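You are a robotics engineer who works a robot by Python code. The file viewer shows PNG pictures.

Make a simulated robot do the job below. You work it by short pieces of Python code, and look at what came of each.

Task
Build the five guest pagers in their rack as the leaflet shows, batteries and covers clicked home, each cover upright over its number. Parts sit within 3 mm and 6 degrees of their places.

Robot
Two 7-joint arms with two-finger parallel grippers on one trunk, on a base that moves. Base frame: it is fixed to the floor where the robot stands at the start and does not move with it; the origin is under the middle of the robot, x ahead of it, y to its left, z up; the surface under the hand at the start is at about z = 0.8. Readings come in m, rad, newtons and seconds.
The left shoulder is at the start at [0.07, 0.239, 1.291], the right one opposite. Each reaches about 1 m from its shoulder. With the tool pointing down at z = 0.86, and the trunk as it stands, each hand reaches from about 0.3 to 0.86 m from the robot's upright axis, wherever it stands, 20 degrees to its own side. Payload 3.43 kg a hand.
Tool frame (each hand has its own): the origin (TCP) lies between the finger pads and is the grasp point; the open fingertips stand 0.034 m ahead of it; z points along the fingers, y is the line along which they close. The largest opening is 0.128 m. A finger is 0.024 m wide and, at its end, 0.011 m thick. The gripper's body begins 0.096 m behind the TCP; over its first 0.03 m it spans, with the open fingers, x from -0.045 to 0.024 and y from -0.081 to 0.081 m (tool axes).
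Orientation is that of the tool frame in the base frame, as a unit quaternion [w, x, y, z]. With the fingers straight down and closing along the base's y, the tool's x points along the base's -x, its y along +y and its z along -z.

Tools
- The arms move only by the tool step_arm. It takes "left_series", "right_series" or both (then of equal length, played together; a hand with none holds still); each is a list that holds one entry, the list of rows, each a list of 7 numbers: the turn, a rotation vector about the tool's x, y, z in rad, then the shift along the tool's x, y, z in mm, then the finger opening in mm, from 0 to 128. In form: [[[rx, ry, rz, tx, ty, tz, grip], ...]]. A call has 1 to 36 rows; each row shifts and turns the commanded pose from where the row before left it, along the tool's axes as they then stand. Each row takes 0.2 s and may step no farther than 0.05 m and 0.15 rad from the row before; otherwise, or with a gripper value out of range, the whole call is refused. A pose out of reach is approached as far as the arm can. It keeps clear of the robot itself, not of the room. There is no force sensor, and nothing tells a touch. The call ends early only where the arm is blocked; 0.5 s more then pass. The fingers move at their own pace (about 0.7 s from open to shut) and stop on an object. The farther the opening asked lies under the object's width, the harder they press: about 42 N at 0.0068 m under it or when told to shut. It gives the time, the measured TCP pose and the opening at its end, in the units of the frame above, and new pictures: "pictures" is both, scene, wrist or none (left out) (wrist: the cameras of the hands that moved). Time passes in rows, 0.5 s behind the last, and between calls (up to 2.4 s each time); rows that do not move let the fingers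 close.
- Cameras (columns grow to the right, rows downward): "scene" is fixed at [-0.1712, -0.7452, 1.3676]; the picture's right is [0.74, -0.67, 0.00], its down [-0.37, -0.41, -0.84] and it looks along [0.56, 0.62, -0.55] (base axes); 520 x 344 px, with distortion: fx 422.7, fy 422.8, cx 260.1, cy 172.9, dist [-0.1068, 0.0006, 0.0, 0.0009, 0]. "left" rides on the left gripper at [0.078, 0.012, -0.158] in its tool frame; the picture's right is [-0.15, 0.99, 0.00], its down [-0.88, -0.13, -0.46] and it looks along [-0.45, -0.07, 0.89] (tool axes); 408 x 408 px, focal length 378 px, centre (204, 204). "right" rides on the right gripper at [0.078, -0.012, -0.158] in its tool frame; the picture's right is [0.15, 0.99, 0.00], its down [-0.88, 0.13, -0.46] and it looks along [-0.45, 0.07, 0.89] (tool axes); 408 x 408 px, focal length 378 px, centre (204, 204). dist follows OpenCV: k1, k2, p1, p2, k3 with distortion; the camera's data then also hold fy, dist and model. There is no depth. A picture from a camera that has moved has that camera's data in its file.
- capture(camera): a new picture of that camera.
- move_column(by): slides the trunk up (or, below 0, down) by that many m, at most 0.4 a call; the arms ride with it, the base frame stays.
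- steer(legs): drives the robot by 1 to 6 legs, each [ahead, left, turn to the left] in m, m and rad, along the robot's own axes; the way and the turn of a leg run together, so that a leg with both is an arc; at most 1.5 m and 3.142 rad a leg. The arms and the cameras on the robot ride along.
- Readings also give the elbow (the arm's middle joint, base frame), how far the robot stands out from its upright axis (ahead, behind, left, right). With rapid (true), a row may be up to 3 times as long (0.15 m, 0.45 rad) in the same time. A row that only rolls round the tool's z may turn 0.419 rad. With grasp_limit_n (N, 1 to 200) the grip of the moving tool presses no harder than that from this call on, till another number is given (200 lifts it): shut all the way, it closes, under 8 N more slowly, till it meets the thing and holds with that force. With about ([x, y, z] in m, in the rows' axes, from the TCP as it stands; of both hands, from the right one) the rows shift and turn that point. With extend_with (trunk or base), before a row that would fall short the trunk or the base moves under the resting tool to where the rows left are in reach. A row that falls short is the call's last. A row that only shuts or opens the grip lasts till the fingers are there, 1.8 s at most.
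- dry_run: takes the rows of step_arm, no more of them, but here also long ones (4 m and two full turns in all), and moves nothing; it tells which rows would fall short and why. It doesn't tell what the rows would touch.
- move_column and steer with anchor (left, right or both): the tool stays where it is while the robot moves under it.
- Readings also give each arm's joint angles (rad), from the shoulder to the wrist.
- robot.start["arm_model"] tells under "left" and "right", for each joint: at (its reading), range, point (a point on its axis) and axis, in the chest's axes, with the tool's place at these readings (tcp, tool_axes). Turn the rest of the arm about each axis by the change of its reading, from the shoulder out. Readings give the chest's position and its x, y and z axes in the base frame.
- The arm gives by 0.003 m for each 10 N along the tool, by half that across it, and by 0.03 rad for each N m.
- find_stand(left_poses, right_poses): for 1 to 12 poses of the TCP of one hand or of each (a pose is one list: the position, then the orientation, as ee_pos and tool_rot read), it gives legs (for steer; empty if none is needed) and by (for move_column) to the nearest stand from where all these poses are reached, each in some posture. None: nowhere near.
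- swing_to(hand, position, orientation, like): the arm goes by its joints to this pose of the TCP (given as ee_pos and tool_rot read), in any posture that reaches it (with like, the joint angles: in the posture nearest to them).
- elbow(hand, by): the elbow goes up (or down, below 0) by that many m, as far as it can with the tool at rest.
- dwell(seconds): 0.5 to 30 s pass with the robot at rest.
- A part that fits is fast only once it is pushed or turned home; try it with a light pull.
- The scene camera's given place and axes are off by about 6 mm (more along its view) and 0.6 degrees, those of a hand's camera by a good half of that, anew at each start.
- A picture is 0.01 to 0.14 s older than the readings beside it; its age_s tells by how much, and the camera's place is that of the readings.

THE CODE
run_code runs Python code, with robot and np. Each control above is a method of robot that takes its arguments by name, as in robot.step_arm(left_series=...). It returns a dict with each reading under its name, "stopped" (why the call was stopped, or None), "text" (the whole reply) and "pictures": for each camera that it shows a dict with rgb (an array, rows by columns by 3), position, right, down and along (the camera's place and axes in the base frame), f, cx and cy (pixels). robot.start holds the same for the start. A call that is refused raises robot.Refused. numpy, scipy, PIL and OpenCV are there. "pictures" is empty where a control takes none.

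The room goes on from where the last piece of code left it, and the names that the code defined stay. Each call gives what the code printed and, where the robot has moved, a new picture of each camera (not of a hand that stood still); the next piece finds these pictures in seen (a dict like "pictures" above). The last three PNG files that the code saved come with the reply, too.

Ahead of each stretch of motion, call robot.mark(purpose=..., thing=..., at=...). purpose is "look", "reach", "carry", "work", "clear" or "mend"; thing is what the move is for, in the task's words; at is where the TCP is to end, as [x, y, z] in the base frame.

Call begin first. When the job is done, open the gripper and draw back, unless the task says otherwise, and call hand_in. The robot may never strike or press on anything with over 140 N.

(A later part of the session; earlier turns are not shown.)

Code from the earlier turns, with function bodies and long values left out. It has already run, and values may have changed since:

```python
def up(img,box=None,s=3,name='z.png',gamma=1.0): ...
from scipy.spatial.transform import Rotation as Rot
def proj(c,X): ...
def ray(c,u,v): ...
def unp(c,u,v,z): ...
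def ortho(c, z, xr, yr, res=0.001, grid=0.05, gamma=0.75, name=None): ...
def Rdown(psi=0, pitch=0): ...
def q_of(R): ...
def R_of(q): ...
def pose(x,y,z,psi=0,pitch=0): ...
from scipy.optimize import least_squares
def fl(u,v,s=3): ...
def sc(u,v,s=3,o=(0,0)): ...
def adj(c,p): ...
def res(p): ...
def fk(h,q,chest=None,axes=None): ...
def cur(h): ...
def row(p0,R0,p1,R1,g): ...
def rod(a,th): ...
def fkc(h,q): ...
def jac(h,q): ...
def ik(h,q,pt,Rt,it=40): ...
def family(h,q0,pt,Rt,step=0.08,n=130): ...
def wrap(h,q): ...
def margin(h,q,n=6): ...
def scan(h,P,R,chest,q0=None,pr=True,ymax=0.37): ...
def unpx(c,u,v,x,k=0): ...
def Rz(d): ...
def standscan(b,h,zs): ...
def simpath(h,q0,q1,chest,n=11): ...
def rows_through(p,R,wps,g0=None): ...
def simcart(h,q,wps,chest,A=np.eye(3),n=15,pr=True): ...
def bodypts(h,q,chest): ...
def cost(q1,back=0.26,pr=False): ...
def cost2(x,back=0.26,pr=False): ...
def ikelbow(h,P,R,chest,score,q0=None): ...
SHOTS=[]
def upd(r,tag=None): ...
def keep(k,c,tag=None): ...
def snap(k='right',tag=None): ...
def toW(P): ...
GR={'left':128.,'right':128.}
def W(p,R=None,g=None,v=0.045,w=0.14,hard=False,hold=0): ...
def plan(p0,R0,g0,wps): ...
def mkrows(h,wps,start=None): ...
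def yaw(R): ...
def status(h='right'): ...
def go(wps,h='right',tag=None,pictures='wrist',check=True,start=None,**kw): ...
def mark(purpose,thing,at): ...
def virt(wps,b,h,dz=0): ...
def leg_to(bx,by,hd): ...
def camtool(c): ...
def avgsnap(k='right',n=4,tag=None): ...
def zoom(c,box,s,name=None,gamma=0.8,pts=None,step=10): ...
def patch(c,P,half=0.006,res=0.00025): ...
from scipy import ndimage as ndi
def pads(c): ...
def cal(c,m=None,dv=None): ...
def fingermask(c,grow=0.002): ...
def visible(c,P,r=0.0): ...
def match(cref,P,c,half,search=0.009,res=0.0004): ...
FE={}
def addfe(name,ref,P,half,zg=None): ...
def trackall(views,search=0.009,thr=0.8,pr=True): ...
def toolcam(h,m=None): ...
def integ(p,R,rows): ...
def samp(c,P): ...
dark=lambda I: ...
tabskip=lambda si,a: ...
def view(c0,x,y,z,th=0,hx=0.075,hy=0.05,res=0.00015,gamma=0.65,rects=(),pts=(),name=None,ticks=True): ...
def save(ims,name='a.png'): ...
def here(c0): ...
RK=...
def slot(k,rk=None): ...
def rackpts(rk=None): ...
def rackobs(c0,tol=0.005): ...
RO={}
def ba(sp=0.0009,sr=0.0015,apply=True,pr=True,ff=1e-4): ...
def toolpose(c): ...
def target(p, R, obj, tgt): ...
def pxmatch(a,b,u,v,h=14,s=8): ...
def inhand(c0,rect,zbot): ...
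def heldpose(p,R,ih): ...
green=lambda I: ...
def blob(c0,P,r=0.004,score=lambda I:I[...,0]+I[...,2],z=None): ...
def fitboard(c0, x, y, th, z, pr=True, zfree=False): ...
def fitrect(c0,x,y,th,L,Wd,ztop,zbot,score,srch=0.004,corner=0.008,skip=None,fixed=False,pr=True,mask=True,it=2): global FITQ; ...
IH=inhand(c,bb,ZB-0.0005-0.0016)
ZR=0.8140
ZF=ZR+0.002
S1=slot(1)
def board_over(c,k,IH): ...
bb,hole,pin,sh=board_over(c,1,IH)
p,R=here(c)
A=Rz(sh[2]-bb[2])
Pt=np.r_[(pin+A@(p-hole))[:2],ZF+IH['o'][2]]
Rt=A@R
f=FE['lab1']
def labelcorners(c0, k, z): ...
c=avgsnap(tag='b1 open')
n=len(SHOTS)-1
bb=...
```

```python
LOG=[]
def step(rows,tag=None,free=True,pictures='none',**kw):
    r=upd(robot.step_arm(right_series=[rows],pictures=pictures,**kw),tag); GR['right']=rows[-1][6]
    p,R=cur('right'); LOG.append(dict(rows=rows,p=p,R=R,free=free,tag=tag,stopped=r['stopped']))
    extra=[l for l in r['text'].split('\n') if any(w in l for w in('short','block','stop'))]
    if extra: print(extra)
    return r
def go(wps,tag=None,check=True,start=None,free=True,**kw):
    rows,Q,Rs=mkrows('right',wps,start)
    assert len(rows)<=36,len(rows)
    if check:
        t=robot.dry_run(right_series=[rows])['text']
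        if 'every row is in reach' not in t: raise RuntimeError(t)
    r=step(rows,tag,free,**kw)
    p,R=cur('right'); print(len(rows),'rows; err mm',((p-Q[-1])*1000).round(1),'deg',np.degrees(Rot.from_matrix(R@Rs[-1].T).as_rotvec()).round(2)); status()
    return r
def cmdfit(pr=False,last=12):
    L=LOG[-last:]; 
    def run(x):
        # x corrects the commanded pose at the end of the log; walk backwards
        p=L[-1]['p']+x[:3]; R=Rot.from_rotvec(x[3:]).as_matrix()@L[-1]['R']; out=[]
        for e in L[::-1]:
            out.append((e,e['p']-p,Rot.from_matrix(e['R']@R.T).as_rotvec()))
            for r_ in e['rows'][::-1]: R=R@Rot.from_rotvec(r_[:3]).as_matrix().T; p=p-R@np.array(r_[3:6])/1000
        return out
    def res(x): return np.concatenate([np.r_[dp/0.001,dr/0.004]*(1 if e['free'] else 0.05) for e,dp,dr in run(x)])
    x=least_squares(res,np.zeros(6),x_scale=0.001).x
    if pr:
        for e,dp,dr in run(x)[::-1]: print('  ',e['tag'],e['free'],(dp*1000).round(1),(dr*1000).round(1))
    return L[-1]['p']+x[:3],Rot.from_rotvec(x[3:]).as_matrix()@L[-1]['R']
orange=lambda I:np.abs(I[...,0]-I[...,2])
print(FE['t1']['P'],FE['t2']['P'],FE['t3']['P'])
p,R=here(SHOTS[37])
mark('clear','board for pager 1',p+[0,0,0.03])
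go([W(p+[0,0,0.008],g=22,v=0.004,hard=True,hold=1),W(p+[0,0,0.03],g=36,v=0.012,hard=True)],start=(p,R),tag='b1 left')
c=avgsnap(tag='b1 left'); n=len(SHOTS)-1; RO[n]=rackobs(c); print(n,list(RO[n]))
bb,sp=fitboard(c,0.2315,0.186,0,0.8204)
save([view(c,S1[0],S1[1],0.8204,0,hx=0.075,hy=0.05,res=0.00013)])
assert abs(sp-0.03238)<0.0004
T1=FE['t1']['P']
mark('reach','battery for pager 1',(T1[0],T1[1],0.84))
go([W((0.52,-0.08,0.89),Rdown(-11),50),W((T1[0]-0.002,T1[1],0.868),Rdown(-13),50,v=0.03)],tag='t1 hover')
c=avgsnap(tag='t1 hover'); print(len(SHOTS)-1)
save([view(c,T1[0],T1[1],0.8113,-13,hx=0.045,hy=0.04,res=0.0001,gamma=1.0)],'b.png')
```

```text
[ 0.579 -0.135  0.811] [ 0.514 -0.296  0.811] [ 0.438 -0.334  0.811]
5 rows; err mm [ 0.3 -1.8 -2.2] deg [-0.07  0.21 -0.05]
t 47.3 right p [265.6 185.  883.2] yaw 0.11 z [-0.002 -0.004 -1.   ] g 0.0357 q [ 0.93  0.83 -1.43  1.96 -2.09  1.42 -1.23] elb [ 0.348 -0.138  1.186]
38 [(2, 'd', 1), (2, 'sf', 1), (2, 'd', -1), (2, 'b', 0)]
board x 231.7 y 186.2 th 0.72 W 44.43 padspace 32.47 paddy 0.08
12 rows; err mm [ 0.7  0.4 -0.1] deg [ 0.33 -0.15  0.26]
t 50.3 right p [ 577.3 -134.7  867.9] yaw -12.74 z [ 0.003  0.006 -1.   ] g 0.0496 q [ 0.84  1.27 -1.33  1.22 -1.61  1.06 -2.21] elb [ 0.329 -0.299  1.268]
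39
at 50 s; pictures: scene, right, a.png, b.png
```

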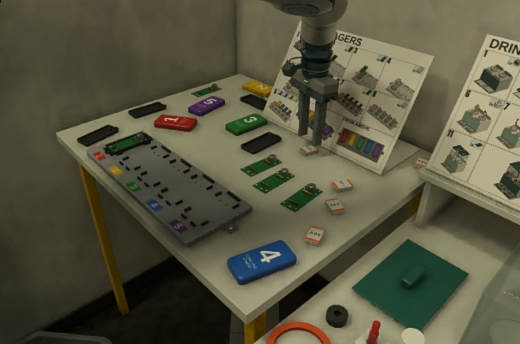

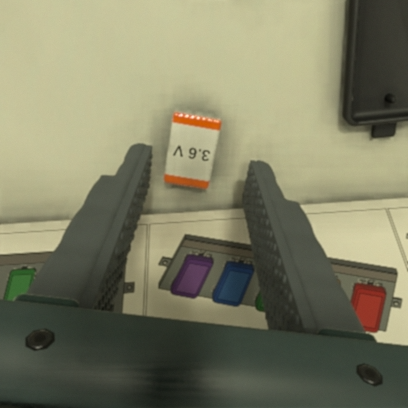

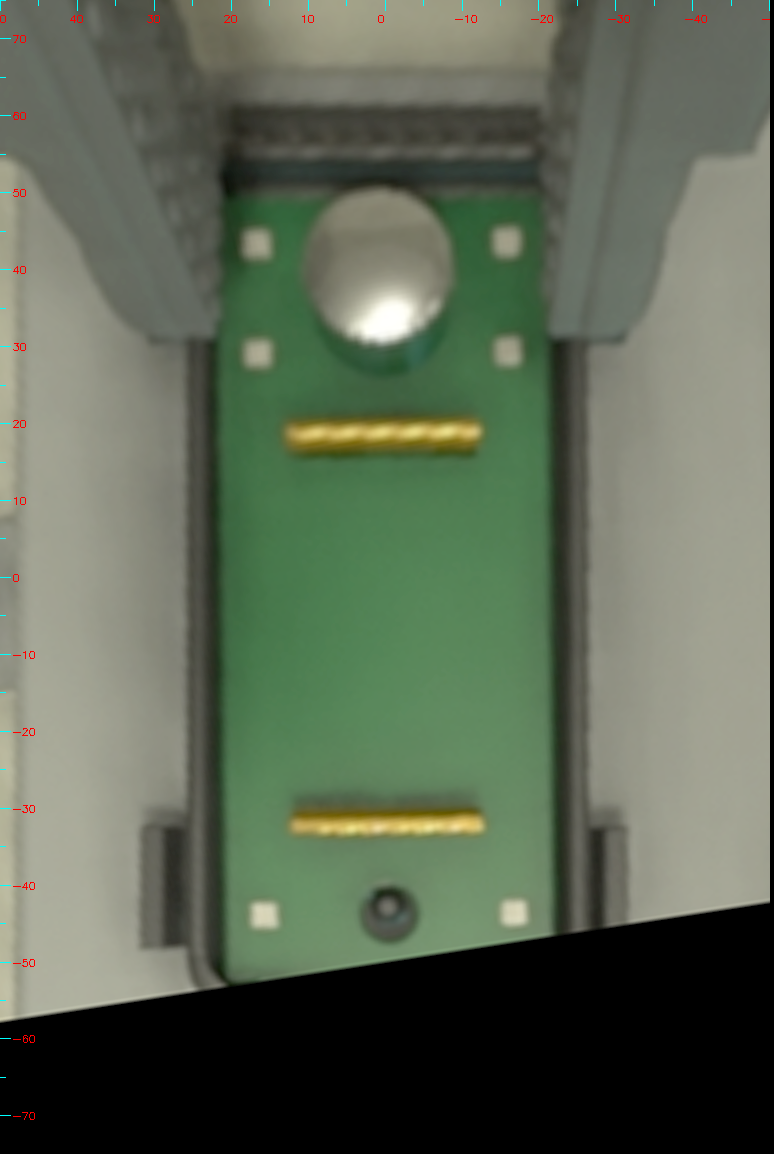

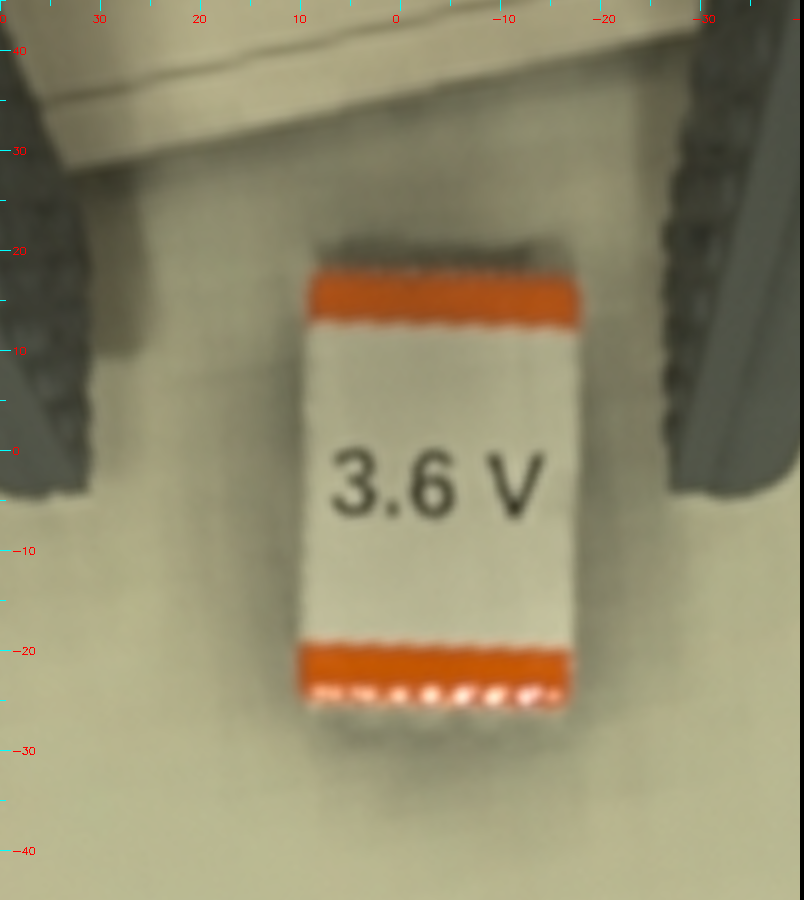

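```python
def fitbat(c0,x,y,th,z,pr=True,srch=0.005,mask=True):
    c=cal(c0); fm=fingermask(c0,0.0) if mask else np.zeros((408,408),bool); par=np.array([x,y,np.radians(th),0.0161,0.0135])
    og=lambda I:(I[...,0]-I[...,1])/(I[...,0]+10)
    for k in range(3):
        ex=np.array([np.cos(par[2]),np.sin(par[2]),0]); ey=np.array([-ex[1],ex[0],0]); C=np.r_[par[:2],z]; E=[]
        sr=srch if k==0 else 0.002; ds=np.arange(-sr,sr,0.0001)
        for si,(n,t,hn,ts,sg) in enumerate([(ex,ey,par[3],np.arange(-0.010,0.0101,0.001),1),(-ex,ey,par[3],np.arange(-0.010,0.0101,0.001),1),
              (ey,ex,par[4],np.r_[np.arange(0.0175,0.0196,0.0005),-np.arange(0.0175,0.0196,0.0005)],-1),(-ey,ex,par[4],np.r_[np.arange(0.0175,0.0196,0.0005),-np.arange(0.0175,0.0196,0.0005)],-1)]):
            P=C+ts[:,None,None]*t+(hn+ds)[None,:,None]*n
            I,uv=samp(c,P); G=sg*np.gradient(ndi.gaussian_filter1d(og(I),3,axis=1),axis=1)
            for a in range(len(ts)):
                j=G[a].argmax(); q=uv[a,j].round().astype(int)
                if G[a,j]<0.012 or q.min()<1 or q.max()>406 or fm[q[1],q[0]] or j<2 or j>len(ds)-3: continue
                E.append((si,P[a,j,0],P[a,j,1]))
        E=np.array(E); si=E[:,0].astype(int)
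        def res(p):
            d=E[:,1:]-p[:2]; u=d@[np.cos(p[2]),np.sin(p[2])]; v=d@[-np.sin(p[2]),np.cos(p[2])]
            return np.r_[np.choose(si,[u-p[3],-u-p[3],v-p[4],-v-p[4]])*1000,(p[3]-0.0161)*300,(p[4]-0.0135)*500,(p[0]-x)*20,(p[1]-y)*20]
        s=least_squares(res,par,loss='cauchy',f_scale=0.3,x_scale=0.001); par=s.x
    out=np.array([par[0],par[1],np.degrees(par[2]),2*par[3],2*par[4]])
    if pr: print('bat x %.1f y %.1f th %.2f label %.2f W %.2f'%(out[0]*1e3,out[1]*1e3,out[2],out[3]*1e3,out[4]*1e3),np.bincount(si,minlength=4),'res %.2f'%np.median(np.abs(s.fun[:-4])))
    return out
ZBT=0.8113
x0=T1+Rz(-13)@[-0.0035,-0.004,0]
bt=fitbat(c,x0[0],x0[1],-14,ZBT)
for i in(1,5): fitbat(SHOTS[i],*bt[:3],ZBT)
for nme,th in(('t2',-24),('t3',60)):
    for i in(1,5): fitbat(SHOTS[i],*FE[nme]['P'][:2],th,ZBT)
print(cmdfit(True)[0]*1000,here(c)[0]*1000)
```

```text
bat x 574.3 y -138.1 th -14.53 label 32.28 W 27.31 [21 21 10 10] res 0.01
bat x 574.5 y -138.1 th -13.97 label 32.86 W 27.00 [19 21  0  0] res 0.23
Traceback (most recent call last):
  File "code49", line 27, in <module>
    for i in(1,5): fitbat(SHOTS[i],*bt[:3],ZBT)
                   ~~~~~~^^^^^^^^^^^^^^^^^^^^^^
  File "code49", line 16, in fitbat
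    E=np.array(E); si=E[:,0].astype(int)
                      ~^^^^^
IndexError: too many indices for array: array is 1-dimensional, but 2 were indexed
at 50 s; pictures: none, as the robot has not moved
```

```python
print(cmdfit(True)[0]*1000,here(c)[0]*1000)
Pg=np.array([bt[0],bt[1],0.8396])
mark('reach','battery for pager 1',Pg)
go([W(Pg+[0,0,0.014],Rdown(bt[2]),44,v=0.02,hard=True),W(Pg,g=38,v=0.007,hard=True,hold=2),W(Pg,g=0,hard=True)],start=here(c),tag='t1 grip')
c=avgsnap(tag='t1 grip'); n=len(SHOTS)-1; print(n,here(c)[0]*1000); cmdfit(True)
bt2=fitbat(c,*bt[:3],ZBT)
save([view(c,bt2[0],bt2[1],ZBT,bt2[2],hx=0.045,hy=0.04,res=0.0001,gamma=1.0,rects=[(*bt2,ZBT,(0,0,255))])],'b.png')
```

```text
b1 left True [-0.   0.1 -0.1] [-2.6  1.6 -1.9]
   t1 hover True [ 0.  -0.1  0.1] [ 3.2 -1.1  2.5]
[ 577.283 -134.565  867.79 ] [ 577.568 -134.208  868.614]
6 rows; err mm [-0.3 -0.4  0.4] deg [-0.11  0.01 -0.29]
t 53.1 right p [ 574.  -138.5  840. ] yaw -14.82 z [-0.    -0.002 -1.   ] g 0.0273 q [ 0.8   1.23 -1.33  1.16 -1.6   1.02 -2.21] elb [ 0.331 -0.29   1.254]
40 [ 574.674 -138.081  840.17 ]
   b1 left True [-0.1 -0.  -0.3] [-2.7  2.6 -1.3]
   t1 hover True [ 0.1 -0.1 -0.4] [ 3.  -0.1  3.2]
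   t1 grip True [0.  0.1 0.7] [ 1.4 -0.9 -2.7]
bat x 574.3 y -137.9 th -14.94 label 32.47 W 27.69 [21 21  7  5] res 0.08
at 53 s; pictures: scene, right, b.png
```

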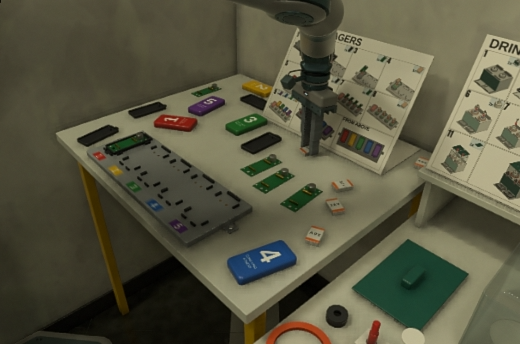

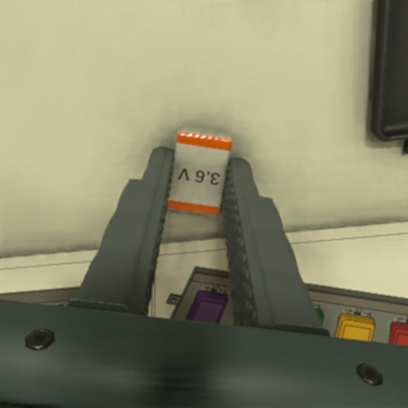

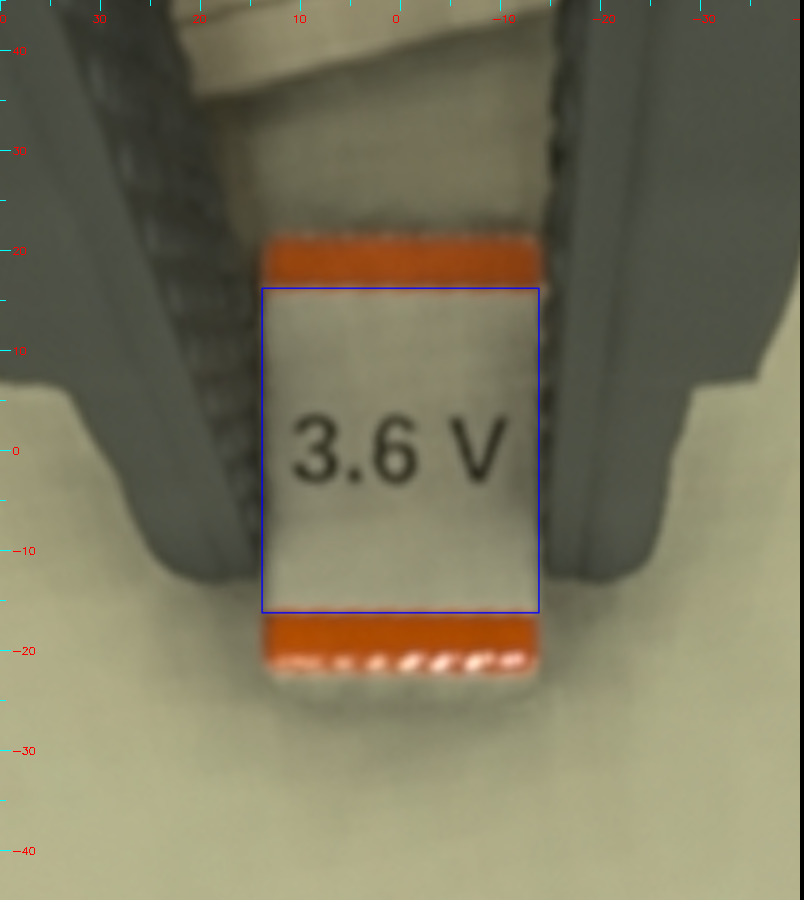

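```python
IH=inhand(c,bt2,ZBT); print(IH['o']*1000,IH['dth'])
ZBD=0.8204; HB=ZBT-0.7996; BOFF=-0.00575
BD={1:bb.copy()}
def batseat(bd): Q=np.array([bd[0],bd[1],ZBD+HB])+Rz(bd[2])@[BOFF,0,0]; return (*Q,bd[2])
p,R=cmdfit()
Pt,Rt=target(p,R,heldpose(p,R,IH),batseat(BD[1])); Rt=Rdown(yaw(Rt)); print(Pt*1000,yaw(Rt))
mark('carry','battery for pager 1',Pt)
go([W(p+[-0.004,0,0.045],v=0.025),W(Pt+[0.012,-0.012,0.036],Rt),W(Pt+[0,0,0.022],v=0.02),W(Pt+[0,0,0.011],v=0.011,hard=True)],start=(p,R),tag='t1 over')
c=avgsnap(tag='t1 over'); n=len(SHOTS)-1; RO[n]=rackobs(c); print(n,list(RO[n])); cmdfit(True,4)
p,R=here(c); hp=heldpose(p,R,IH)
bt3=fitbat(c,hp[0],hp[1],hp[3],hp[2]); print(hp)
bd,sp=fitboard(c,*BD[1][:3],ZBD); print(batseat(bd))
save([view(c,S1[0],S1[1],ZBD,0,hx=0.075,hy=0.05,res=0.00013,gamma=0.8)])
```

```text
[ 0.39   0.121 28.87 ] -0.0703394266555506
[226.317 186.112 860.97 ] 0.7889848752545632
16 rows; err mm [0.9 1.1 0.3] deg [ 0.23  0.23 -0.1 ]
t 56.9 right p [227.2 187.2 872.3] yaw 0.69 z [-0.004  0.004 -1.   ] g 0.0273 q [ 0.9   0.8  -1.46  2.03 -2.15  1.44 -1.14] elb [ 0.342 -0.128  1.169]
41 [(2, 'd', 1), (2, 'f', 1), (2, 'sn', 1), (2, 'sf', 1), (2, 'd', -1), (2, 'b', 0)]
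   b1 left True [-0.5 -0.4 -0.6] [-3.4  1.9 -0.3]
   t1 hover True [ 0.  -0.2 -0.2] [ 2.4 -0.7  4.2]
   t1 grip True [ 0.  -0.   0.9] [ 0.8 -1.5 -1.7]
   t1 over True [0.5 0.6 0. ] [ 3.3  3.4 -0.8]
bat x 226.6 y 187.4 th 0.10 label 32.45 W 29.50 [21 21  5  5] res 0.03
(np.float64(0.22666655699405647), np.float64(0.18762593082425338), np.float64(0.8437146210255647), np.float64(0.5978379127320786))
board x 233.3 y 186.6 th 0.61 W 44.21 padspace 32.37 paddy 0.06
(np.float64(0.2275580432763347), np.float64(0.18651386797441333), np.float64(0.8321000000000001), np.float64(0.6128831951923579))
at 57 s; pictures: scene, right, a.png
```

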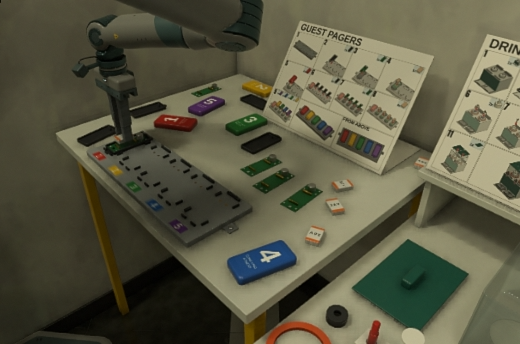

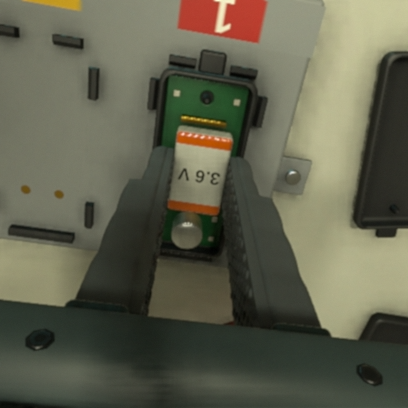

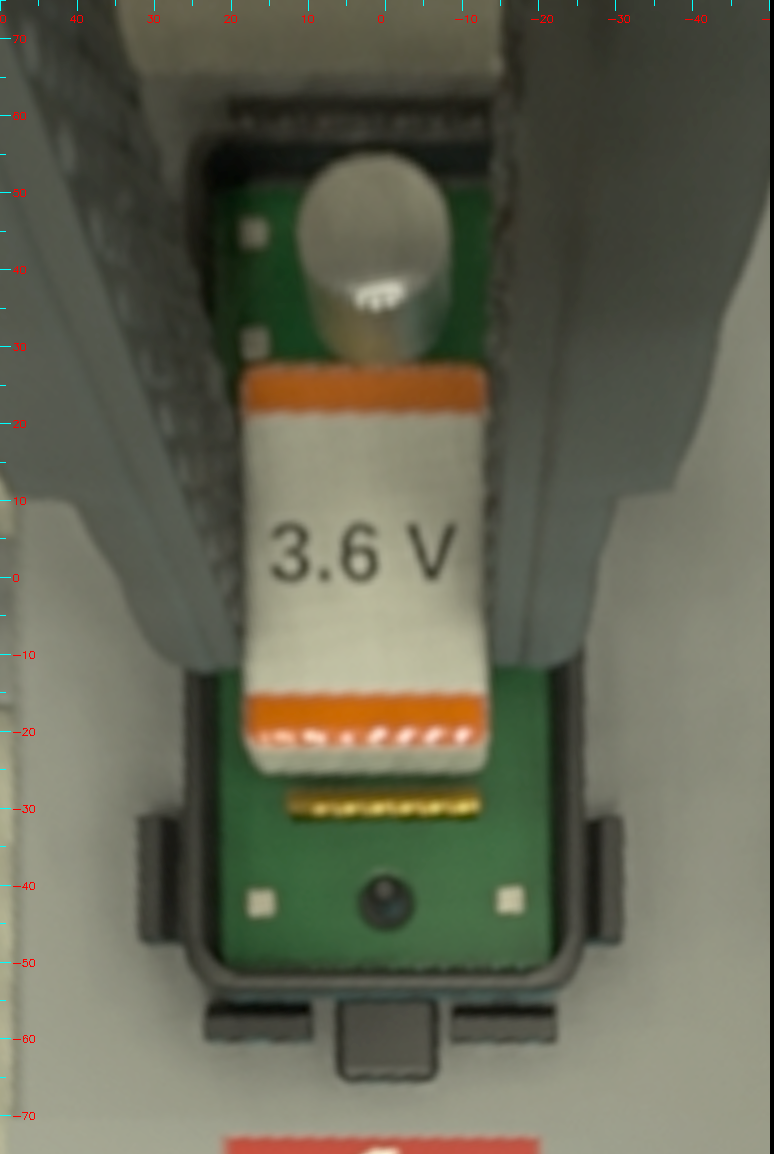

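```python
Pt,Rt=target(p,R,hp,batseat(bd)); print((Pt-p)*1000)
mark('carry','battery for pager 1',Pt)
go([W(Pt+[0,0,0.008],Rt,v=0.01,hard=True,hold=1),W(Pt,v=0.004,hard=True)],start=(p,R),tag='t1 set',free=False)
c=avgsnap(tag='t1 set'); n=len(SHOTS)-1; RO[n]=rackobs(c); print(n,list(RO[n])); cmdfit(True,4)
def batcheck(c,bd):
    t=cal(c); bd2,sp=fitboard(c,*bd[:3],ZBD); zb=t['position'][2]-(t['position'][2]-ZBD)*0.03238/sp
    S=batseat(bd2); bt=fitbat(c,S[0],S[1],S[3],S[2]); zt=t['position'][2]-(t['position'][2]-S[2])*0.03245/bt[3]
    print('board z %.1f bat top z %.1f'%(zb*1e3,zt*1e3),'offset in board frame',((Rz(-bd2[2])@np.r_[bt[:2]-S[:2],0])[:2]*1000).round(2),'dth %.2f'%(bt[2]-bd2[2]))
    return bd2,bt
print([pxmatch(SHOTS[41],c,*a) for a in[(200,177,14,5),(204,145,8,5),(195,205,8,5)]])
batcheck(c,bd)
save([view(c,S1[0],S1[1],ZBD,0,hx=0.075,hy=0.05,res=0.00013,gamma=0.8)])
```

```text
[  0.892  -1.112 -11.615]
4 rows; err mm [-1.4 -0.2  1.4] deg [-0.14 -0.06  0.  ]
t 58.0 right p [226.6 186.1 862.4] yaw 0.69 z [-0.002  0.002 -1.   ] g 0.0273 q [ 0.88  0.79 -1.46  2.   -2.17  1.42 -1.15] elb [ 0.342 -0.126  1.164]
42 [(2, 'd', 1), (2, 'f', 1), (2, 'sn', 1), (2, 'd', -1)]
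   t1 hover True [-0.1 -0.3 -0.3] [ 0.9 -0.4  4.7]
   t1 grip True [-0.1 -0.1  0.8] [-0.6 -1.2 -1.2]
   t1 over True [ 0.2  0.4 -0.4] [ 1.9  3.7 -0.3]
   t1 set False [-1.3  0.4  1.3] [-0.1  1.7 -0.5]
[array([ 0.02, -0.02,  1.  ]), array([-0.03,  0.01,  1.  ]), array([ 0.57, -0.02,  0.97])]
board x 232.7 y 186.5 th 0.87 W 44.37 padspace 32.53 paddy 0.17
bat x 227.5 y 186.4 th 0.13 label 32.72 W 29.70 [21 21  5  5] res 0.01
board z 821.3 bat top z 833.6 offset in board frame [ 0.52 -0.01] dth -0.74
at 58 s; pictures: scene, right, a.png
```

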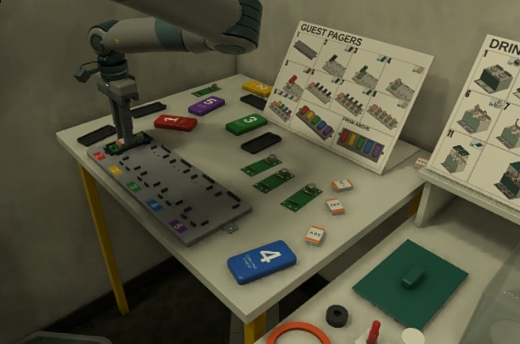

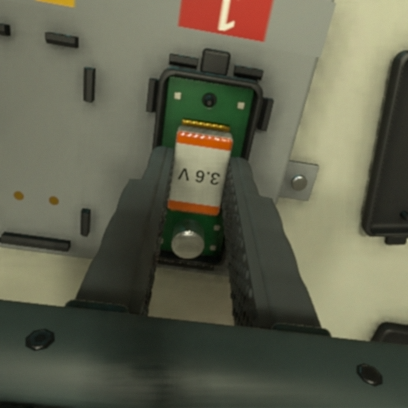

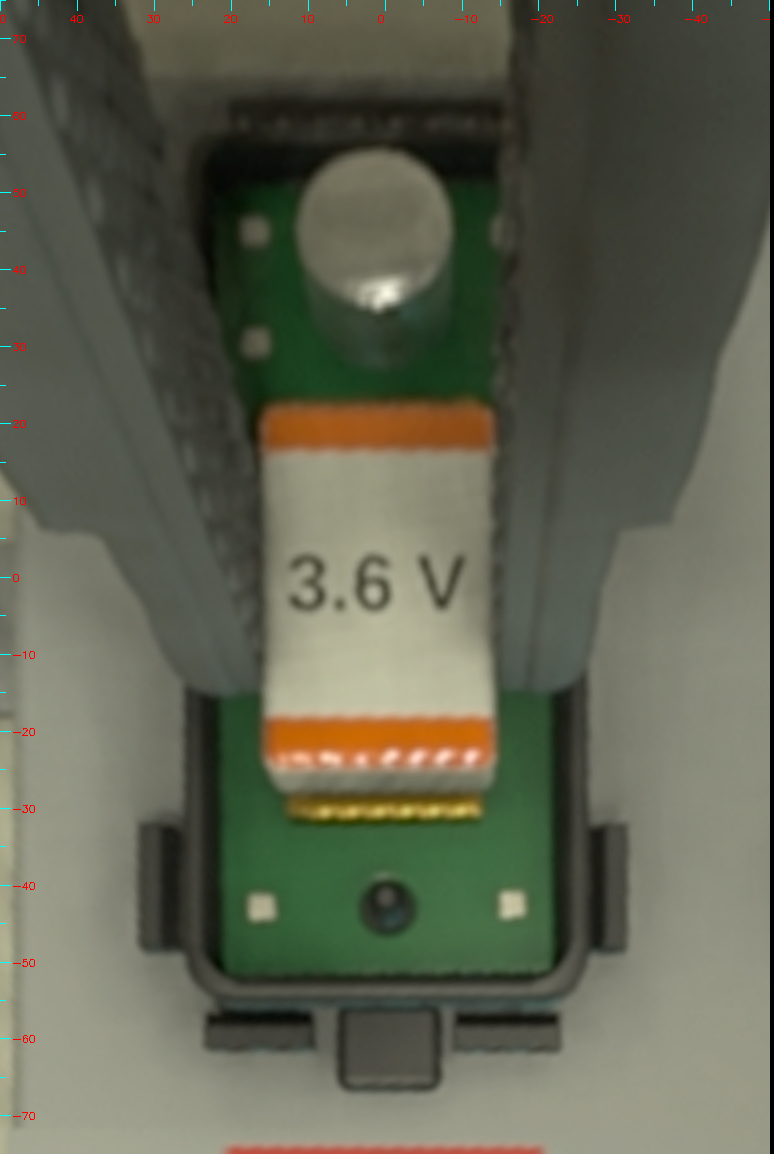

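```python
def relmove(a,b,pts):
    # shift of the camera against static world points, from two pictures (mm; rotation free but tied by a prior)
    ta=cal(a); obs=[]
    for P in pts:
        u,v=proj(ta,P); ui,vi=int(round(u)),int(round(v))
        if not(19<ui<388 and 19<vi<388): continue
        m=pxmatch(a,b,ui,vi,7,11)
        if m is not None and m[2]>0.9: obs.append((P,np.array([u,v])+m[:2]))
    def res(x): 
        t=adj(ta,x); return np.r_[np.ravel([(proj(t,P)-uv)/0.1 for P,uv in obs]),x[3:]/0.004]
    s=least_squares(res,np.zeros(6),x_scale=0.001,loss='soft_l1'); x=s.x
    dp=x[:3]+np.cross(x[3:],ta['p']+[0,0,-0.03]-ta['position'])
    return (dp*1000).round(2),(x[3:]*1000).round(1),len(obs),round(float(np.abs(s.fun[:-3]).mean()*0.1),2)
def statics(k,bd):
    rp=rackpts(); pts=[P for key,P in rp.items() if abs(key[0]-k)==1 and key[1] in('d',)]
    pts+=[np.array([bd[0],bd[1],ZBD])+Rz(bd[2])@[*a,0] for a in[(-0.0423,0.0162),(-0.0423,-0.0162)]]
    return pts
PT=statics(1,bd)+[np.array([0.2295,0.2445,0.803]),np.array([0.1592,0.2075,0.8169]),np.array([0.1592,0.1655,0.8169]),rackpts()[2,'sn',1]+[0.008,0,0.002]]
ref=SHOTS[42]
mark('work','battery for pager 1',Pt)
for dz_ in(4,4):
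    step([[0,0,0,0,0,dz_/2,0],[0,0,0,0,0,dz_/2,0]],tag='t1 press',free=False); status()
    c=avgsnap(tag='t1 press'); print(len(SHOTS)-1,'cmd z',cmdfit()[0][2]*1000,relmove(ref,c,PT),[pxmatch(ref,c,*a) for a in[(200,177,14,5),(204,145,8,5),(195,205,8,5)]])
    batcheck(c,bd)
```

```text
t 58.7 right p [226.7 186.3 862.3] yaw 0.69 z [ 0.  0. -1.] g 0.0273 q [ 0.88  0.79 -1.46  2.   -2.16  1.42 -1.16] elb [ 0.341 -0.127  1.167]
43 cmd z 856.6799717511608 (array([ 0.04,  0.02, -0.24]), array([ 0.1, -2.1,  0.4]), 7, 0.16) [array([-0.  , -0.01,  1.  ]), array([-0.01,  0.03,  1.  ]), array([-0.07,  0.04,  1.  ])]
board x 233.0 y 186.8 th 0.57 W 44.41 padspace 32.61 paddy 0.00
bat x 227.4 y 186.7 th 0.14 label 32.69 W 29.70 [21 21  5  5] res 0.01
board z 821.8 bat top z 833.5 offset in board frame [ 0.15 -0.09] dth -0.43
t 59.3 right p [226.6 186.5 862.1] yaw 0.57 z [-0.     0.002 -1.   ] g 0.0273 q [ 0.88  0.79 -1.46  2.   -2.17  1.42 -1.15] elb [ 0.341 -0.127  1.167]
44 cmd z 852.6889088198154 (array([ 0.03,  0.23, -0.76]), array([ 1.2, -7.1, -0.5]), 7, 0.22) [array([-0.01,  0.1 ,  1.  ]), array([-1.07,  0.03,  1.  ]), array([-0.62,  0.  ,  1.  ])]
board x 233.2 y 187.0 th 0.72 W 44.37 padspace 32.59 paddy 0.06
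bat x 227.5 y 186.9 th 0.27 label 32.65 W 29.67 [21 21  5  5] res 0.01
board z 821.6 bat top z 833.2 offset in board frame [ 0.12 -0.1 ] dth -0.45
at 59 s; pictures: scene
```

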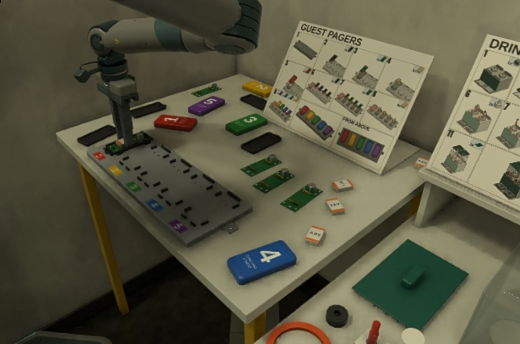

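```python
mark('work','battery for pager 1 (light pull)',Pt+[0,0,0.004])
step([[0,0,0,0,0,-6.5,0],[0,0,0,0,0,-6,0]],tag='t1 pull',free=False); status()
c=avgsnap(tag='t1 pull'); n=len(SHOTS)-1
print(n,'cmd z',cmdfit()[0][2]*1000,'rack',relmove(ref,c,[PT[i] for i in(0,1,4,5,6,7)]))
print('battery',[pxmatch(ref,c,*a) for a in[(200,177,14,5),(204,145,8,5)]])
print('board pads/buzzer',[pxmatch(ref,c,*a) for a in[(177,96,6,7),(241,106,6,7),(188,243,12,7),(214,248,5,7)]])
print('shell tab',pxmatch(ref,c,216,60,11,7),'rack',[pxmatch(ref,c,*a) for a in[(54,200,7,8),(89,83,12,8),(184,27,8,8)]])
save([zoom(i,(140,30,290,280),4,gamma=0.6,step=20) for i in(ref,c)])
```

```text
t 60.2 right p [228.1 187.2 864.4] yaw 0.69 z [-0.     0.002 -1.   ] g 0.0271 q [ 0.89  0.8  -1.46  2.01 -2.16  1.43 -1.15] elb [ 0.34  -0.124  1.168]
45 cmd z 865.1881837712781 rack (array([0.08, 0.7 , 2.87]), array([ 1.2,  0.3, -0.2]), 5, 0.02)
battery [array([0.01, 0.2 , 0.99]), array([-1.91,  0.09,  1.  ])]
board pads/buzzer [array([-0.23,  0.89,  0.99]), array([0.01, 0.56, 0.98]), array([0.92, 0.93, 0.97]), array([0.52, 0.43, 0.93])]
shell tab [-1.58 -0.73  0.95] rack [array([ 0.43, -2.33,  0.98]), array([ 0.03, -0.04,  1.  ]), array([-1.27, -0.66,  0.99])]
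at 60 s; pictures: scene, right, a.png
```

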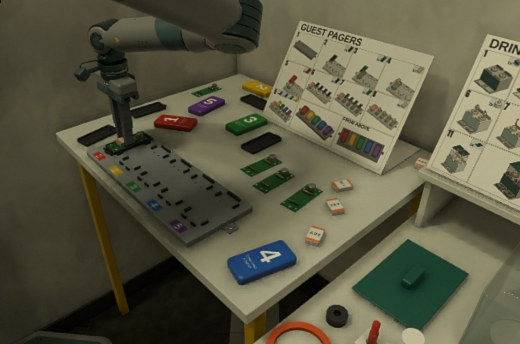

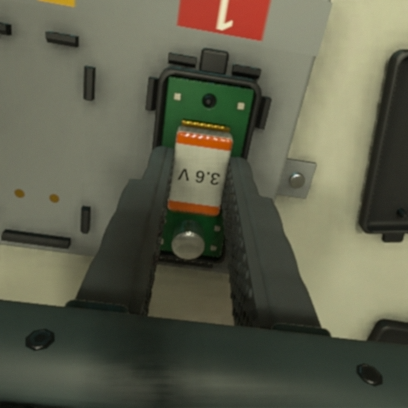

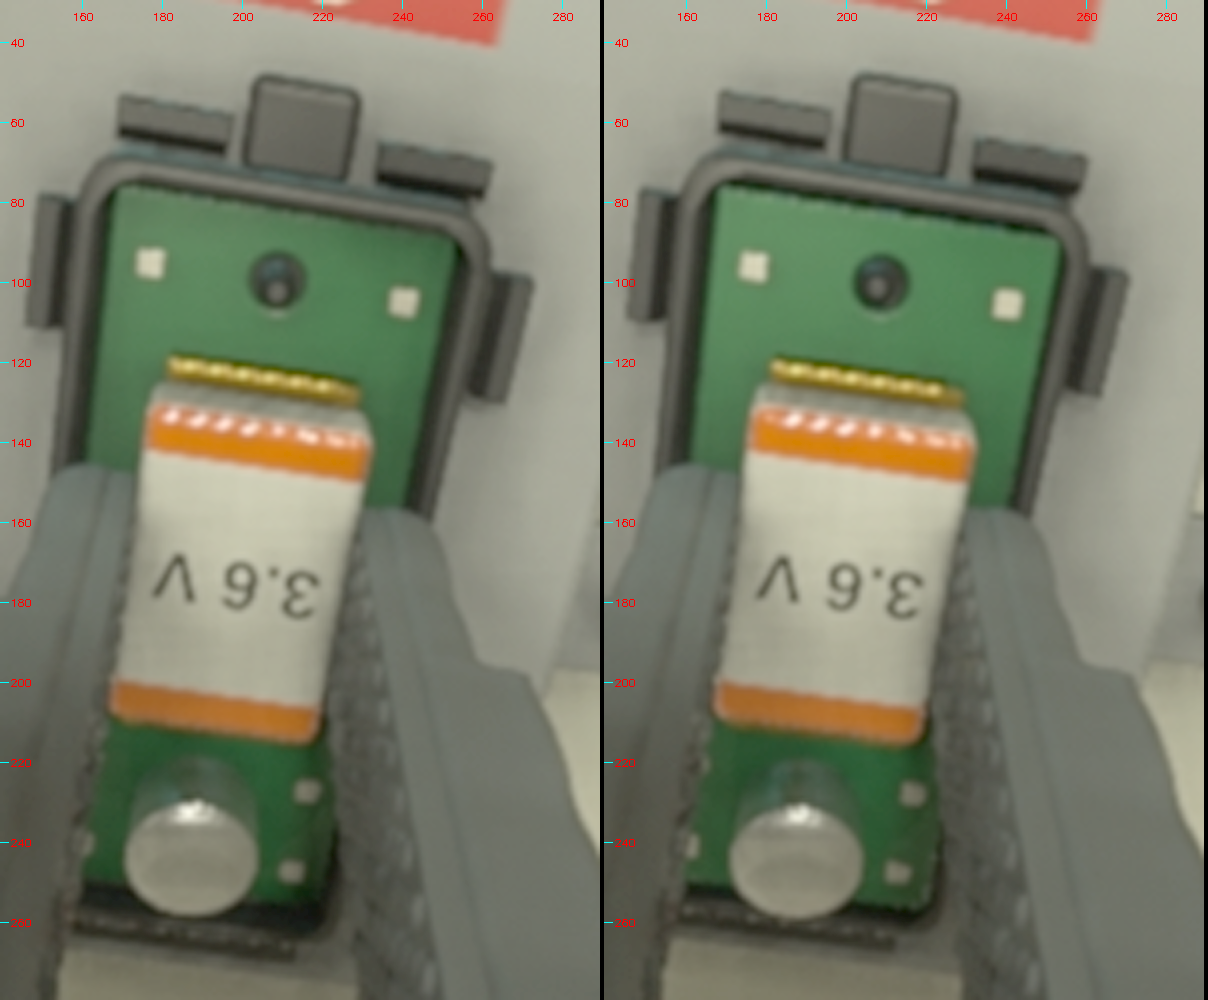

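```python
redS=lambda I:(I[...,0]-I[...,1])/(I[...,0]+15)
for i in(4,10,6): rc=fitrect(SHOTS[i],0.405,0.222,120,0.119,0.060,0.8145,0.8005,redS,srch=0.007,it=3,corner=0.01)
rc=fitrect(SHOTS[4],0.405,0.222,120,0.119,0.060,0.8145,0.8005,redS,srch=0.007,it=3,corner=0.01)
p,R=cmdfit()
mark('clear','battery for pager 1',p+[0,0,0.02])
go([W(p+[0,0,-0.004],hard=True,hold=1),W(p+[0,0,-0.004],g=36,hard=True),W(p+[0,0,0.02],g=42,v=0.012,hard=True)],start=(p,R),tag='t1 left')
c=avgsnap(tag='t1 left'); n=len(SHOTS)-1; RO[n]=rackobs(c); print(n,list(RO[n])); BD[1],_=batcheck(c,bd)
save([view(c,S1[0],S1[1],ZBD,0,hx=0.075,hy=0.05,res=0.00013,gamma=0.8)])
mark('reach','red cover 1',(rc[0],rc[1],0.84))
go([W((rc[0]-0.01,rc[1],0.90),Rdown(rc[2]-180),82,v=0.03),W((rc[0],rc[1],0.878),v=0.022,hard=True)],start=cmdfit(),tag='red hover')
c=avgsnap(tag='red hover'); print(len(SHOTS)-1)
rc=fitrect(c,rc[0],rc[1],rc[2]-180,0.119,0.060,0.8145,0.8005,redS,srch=0.004,it=3,corner=0.01)
save([view(c,rc[0],rc[1],0.8145,rc[2],hx=0.075,hy=0.05,res=0.00013,gamma=0.8,rects=[(*rc,0.8145,(0,0,255))])],'b.png')
```

```text
rect x 402.5 y 224.4 th 122.00 L 116.1 W 57.8 n [38 38 97 97] med res [0.09, 0.09, 0.01, 0.21]
rect x 403.5 y 224.8 th 122.05 L 115.8 W 55.6 n [36 36 96 96] med res [0.35, 0.3, 0.31, 0.32]
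rect x 403.1 y 225.0 th 122.05 L 116.7 W 57.6 n [38 38 89 97] med res [0.01, 0.08, 0.1, 0.08]
rect x 402.5 y 224.4 th 122.00 L 116.1 W 57.8 n [38 38 97 97] med res [0.09, 0.09, 0.01, 0.21]
5 rows; err mm [-1.2  1.3  0.7] deg [-0.27 -0.04 -0.17]
t 61.7 right p [226.4 186.7 885.9] yaw 0.57 z [ 0.    -0.004 -1.   ] g 0.0419 q [ 0.92  0.8  -1.44  2.05 -2.13  1.47 -1.13] elb [ 0.345 -0.125  1.172]
46 [(2, 'd', 1), (2, 'f', 1), (2, 'sn', 1), (2, 'd', -1)]
board x 233.3 y 187.2 th 0.71 W 44.51 padspace 32.46 paddy -0.03
bat x 227.6 y 187.2 th 0.40 label 32.60 W 30.05 [21 21 10 10] res 0.09
board z 820.9 bat top z 833.1 offset in board frame [-0.   -0.01] dth -0.31
10 rows; err mm [-0.5  2.3  0.2] deg [ 0.1  -0.06  0.11]
t 64.2 right p [402.  226.7 878.2] yaw -57.90 z [ 0.001  0.002 -1.   ] g 0.0821 q [ 0.93  0.76 -1.25  1.52 -2.02  1.42 -0.63] elb [ 0.348 -0.104  1.18 ]
47
rect x 403.1 y 225.5 th -58.08 L 116.5 W 57.7 n [38 38 97 97] med res [0.05, 0.0, 0.1, 0.09]
at 64 s; pictures: scene, right, a.png, b.png
```

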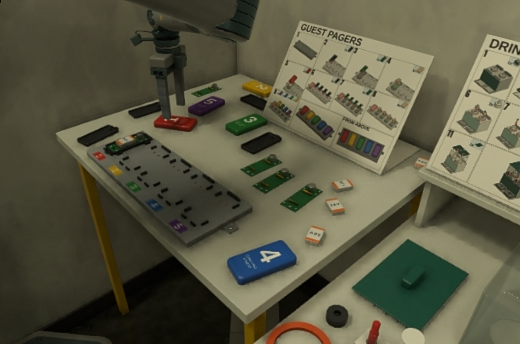

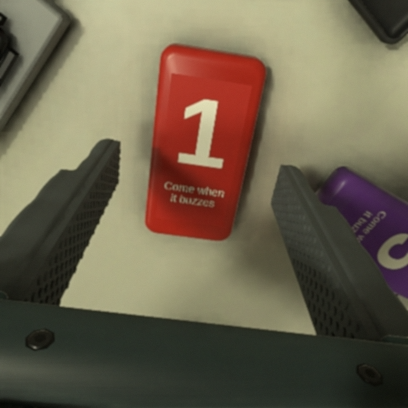

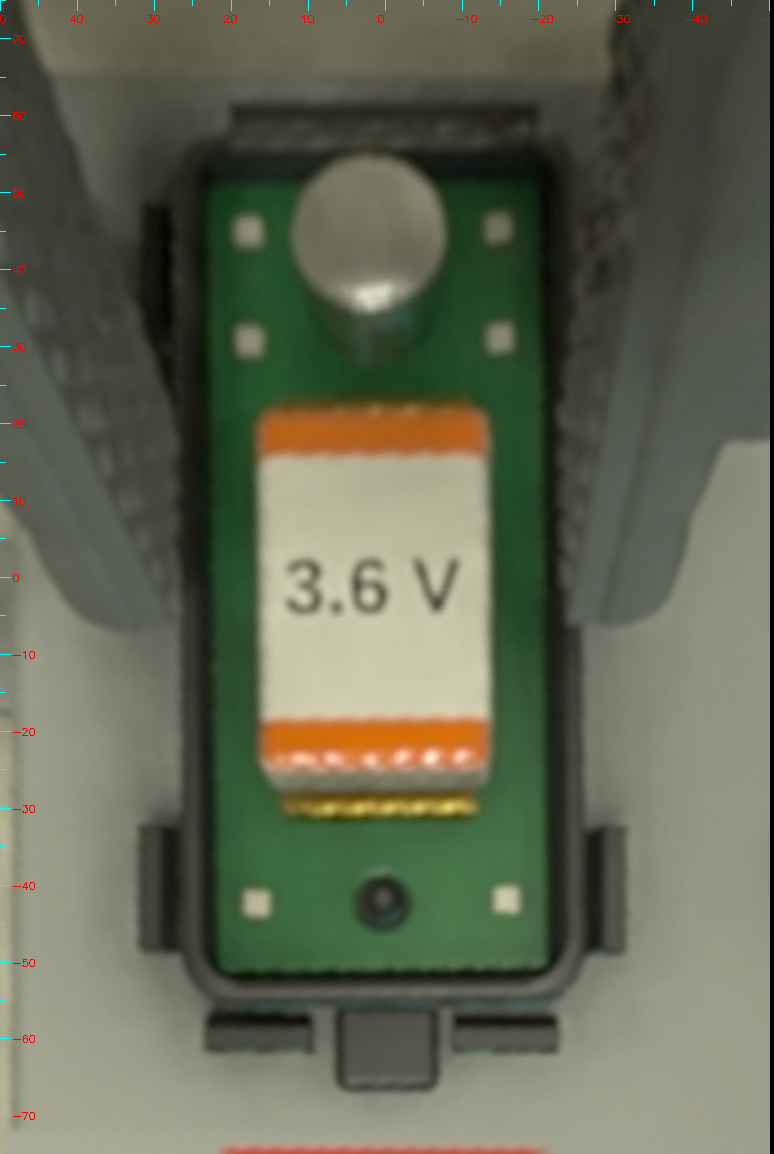

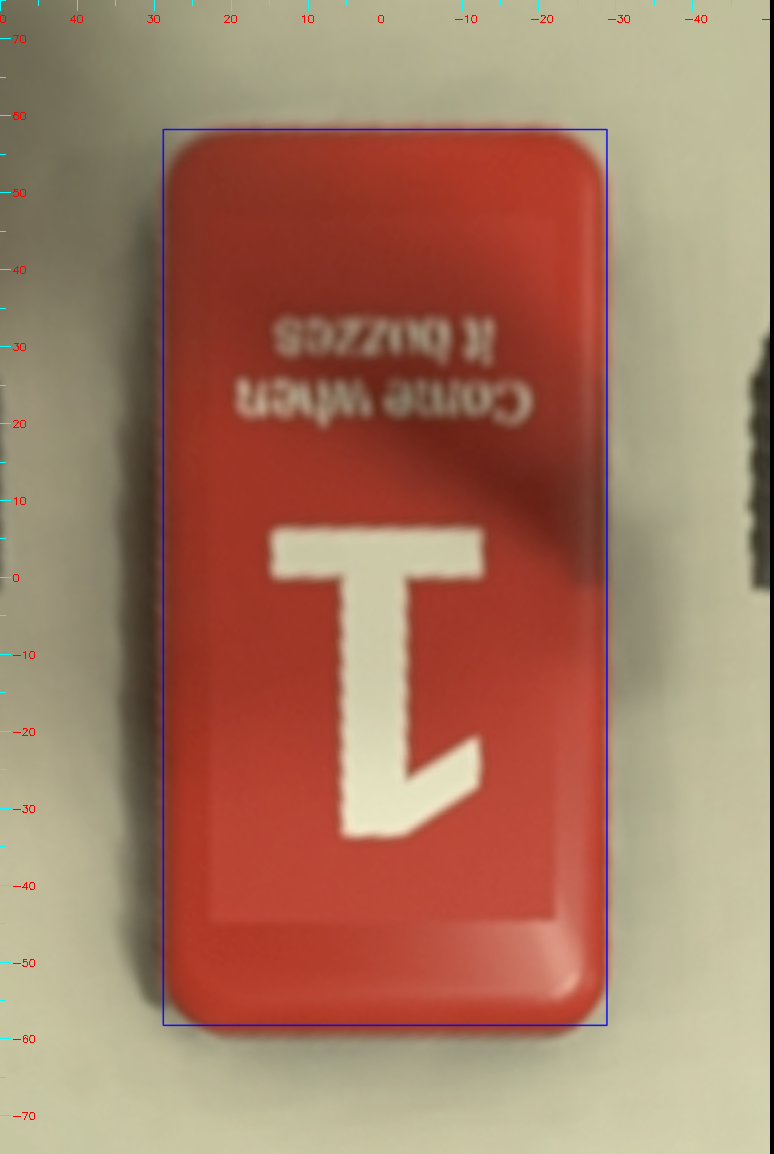

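```python
Pg=np.array([rc[0],rc[1],0.8376])
mark('reach','red cover 1',Pg)
go([W(Pg+[0,0,0.02],Rdown(rc[2]),74,v=0.021,hard=True),W(Pg,g=68,v=0.01,hard=True,hold=2),W(Pg,g=0,hard=True)],start=here(c),tag='red grip',grasp_limit_n=35)
c=avgsnap(tag='red grip'); n=len(SHOTS)-1; print(n,here(c)[0]*1000); cmdfit(True,3)
rc2=fitrect(c,*rc[:3],0.1165,0.0577,0.8145,0.8005,redS,srch=0.003,it=3,corner=0.01)
save([view(c,rc2[0],rc2[1],0.8145,rc2[2],hx=0.075,hy=0.05,res=0.00013,gamma=0.8,rects=[(*rc2,0.8145,(0,0,255))])],'b.png')
f=FE['red']
for i in(47,n):
    uv,s_=match(SHOTS[4],f['P'],SHOTS[i],0.015,0.004); print(s_); f['obs'][i]=uv
ba()
```

```text
6 rows; err mm [ 1.3  0.2 -0.4] deg [0.06 0.1  0.18]
t 65.9 right p [404.4 225.7 837.2] yaw -57.90 z [-0.002  0.001 -1.   ] g 0.0577 q [ 0.89  0.72 -1.26  1.43 -2.04  1.35 -0.67] elb [ 0.34  -0.093  1.163]
48 [405.017 225.099 837.467]
   t1 left True [-0.9 -0.6  0.4] [-3.9 -0.6 -4.1]
   red hover True [-0.4  0.6 -0. ] [ 2.  -0.6  0.4]
   red grip True [ 1.3  0.  -0.4] [2.1 1.  2.7]
rect x 405.4 y 224.2 th -57.90 L 116.6 W 57.7 n [38 38 61 55] med res [0.01, 0.0, 0.19, 0.11]
0.9927334
0.9824975
cost 42.4 n 242
right [-1.517  2.598  5.636 -5.28  -1.657 -3.649] sd [0.502 0.404 1.324 1.74  1.724 1.169]
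fing [33.133 11.689  0.818  0.006] [1.217 0.09  0.254 0.1  ]
{'L': (817.9, 2.7), 'b': (800.9, 1.4), 'c': (817.6, 1.4), 't': (810.9, 1.9)}
{'x': (233.23, 0.46), 'y': (186.52, 0.29), 'pitch': (90.05, 0.14), 'th': (-108.86, 68.0), 'z': (816.47, 1.39), 'zg': (818.77, 1.41), 'ax': (40.01, 0.09), 'ay': (29.22, 0.08), 'fx': (58.34, 0.12), 'fy': (15.93, 0.09), 'dx': (29.88, 0.11), 'dy': (9.98, 0.04)}
1 right start [ 0.4  0.  -0.3  0.  -0.3 -0.1]
2 left start [ 0.9  0.4  0.1  0.3 -0.5 -0.1]
4 left back [ 0.4  0.4 -0.6 -0.   0.2  0.2]
5 right back [-0.1 -0.1 -0.3  0.  -0.4  0.1]
6 left leaf [ 0.1  0.5 -0.2  0.6 -0.1 -0.6]
10 right stand [-0.3 -0.2  0.  -0.2  0.1 -0.8]
12 right C hover [-0.5 -1.6 -0.3 -0.5  0.1  0.3]
14 right C grip [ 0.5  0.8  0.4  0.1  0.  -0.2]
16 right C re [ 0.2 -0.   0.   0.  -0.  -0. ]
18 right C grip [-0.1  0.3 -0.2  0.  -0.   0. ]
20 right s1 hover [-0.7 -0.4  0.5 -0.2 -0.1  0.8]
22 right s1 set [-0.3 -0.2  0.9 -0.2 -0.   0.3]
24 right s1 set2 [-0.   1.1 -0.1  0.2  0.1  0.2]
25 right s1 set3 [ 0.2  0.1  0.5 -0.   0.1 -0.5]
27 right s1 left [-0.8  0.4 -0.1  0.1  0.1 -0.1]
34 right b1 over [ 0.3  0.2 -0.5  0.3  0.2  0.2]
36 right b1 set [ 0.7 -0.9  0.2  0.1 -0.1 -0.3]
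37 right b1 open [ 0.5  0.1  0.4  0.  -0.1 -0.1]
38 right b1 left [ 0.3  0.2 -0.2  0.1  0.2  0.3]
41 right t1 over [-0.9 -0.4  0.6 -0.1  0.1 -0.2]
42 right t1 set [ 0.3  0.2 -0.4  0.1 -0.  -0.4]
46 right t1 left [ 0.5 -0.  -0.1  0.1  0.2  0.7]
47 right red hover [-0.2 -0.9  0.1 -0.1  0.  -0. ]
48 right red grip [-2.2 -0.1 -0.4 -0.   0.1  0. ]
big {('right', 0.1278, 1, 1): [0.0, -0.9]}
at 66 s; pictures: scene, right, b.png
```

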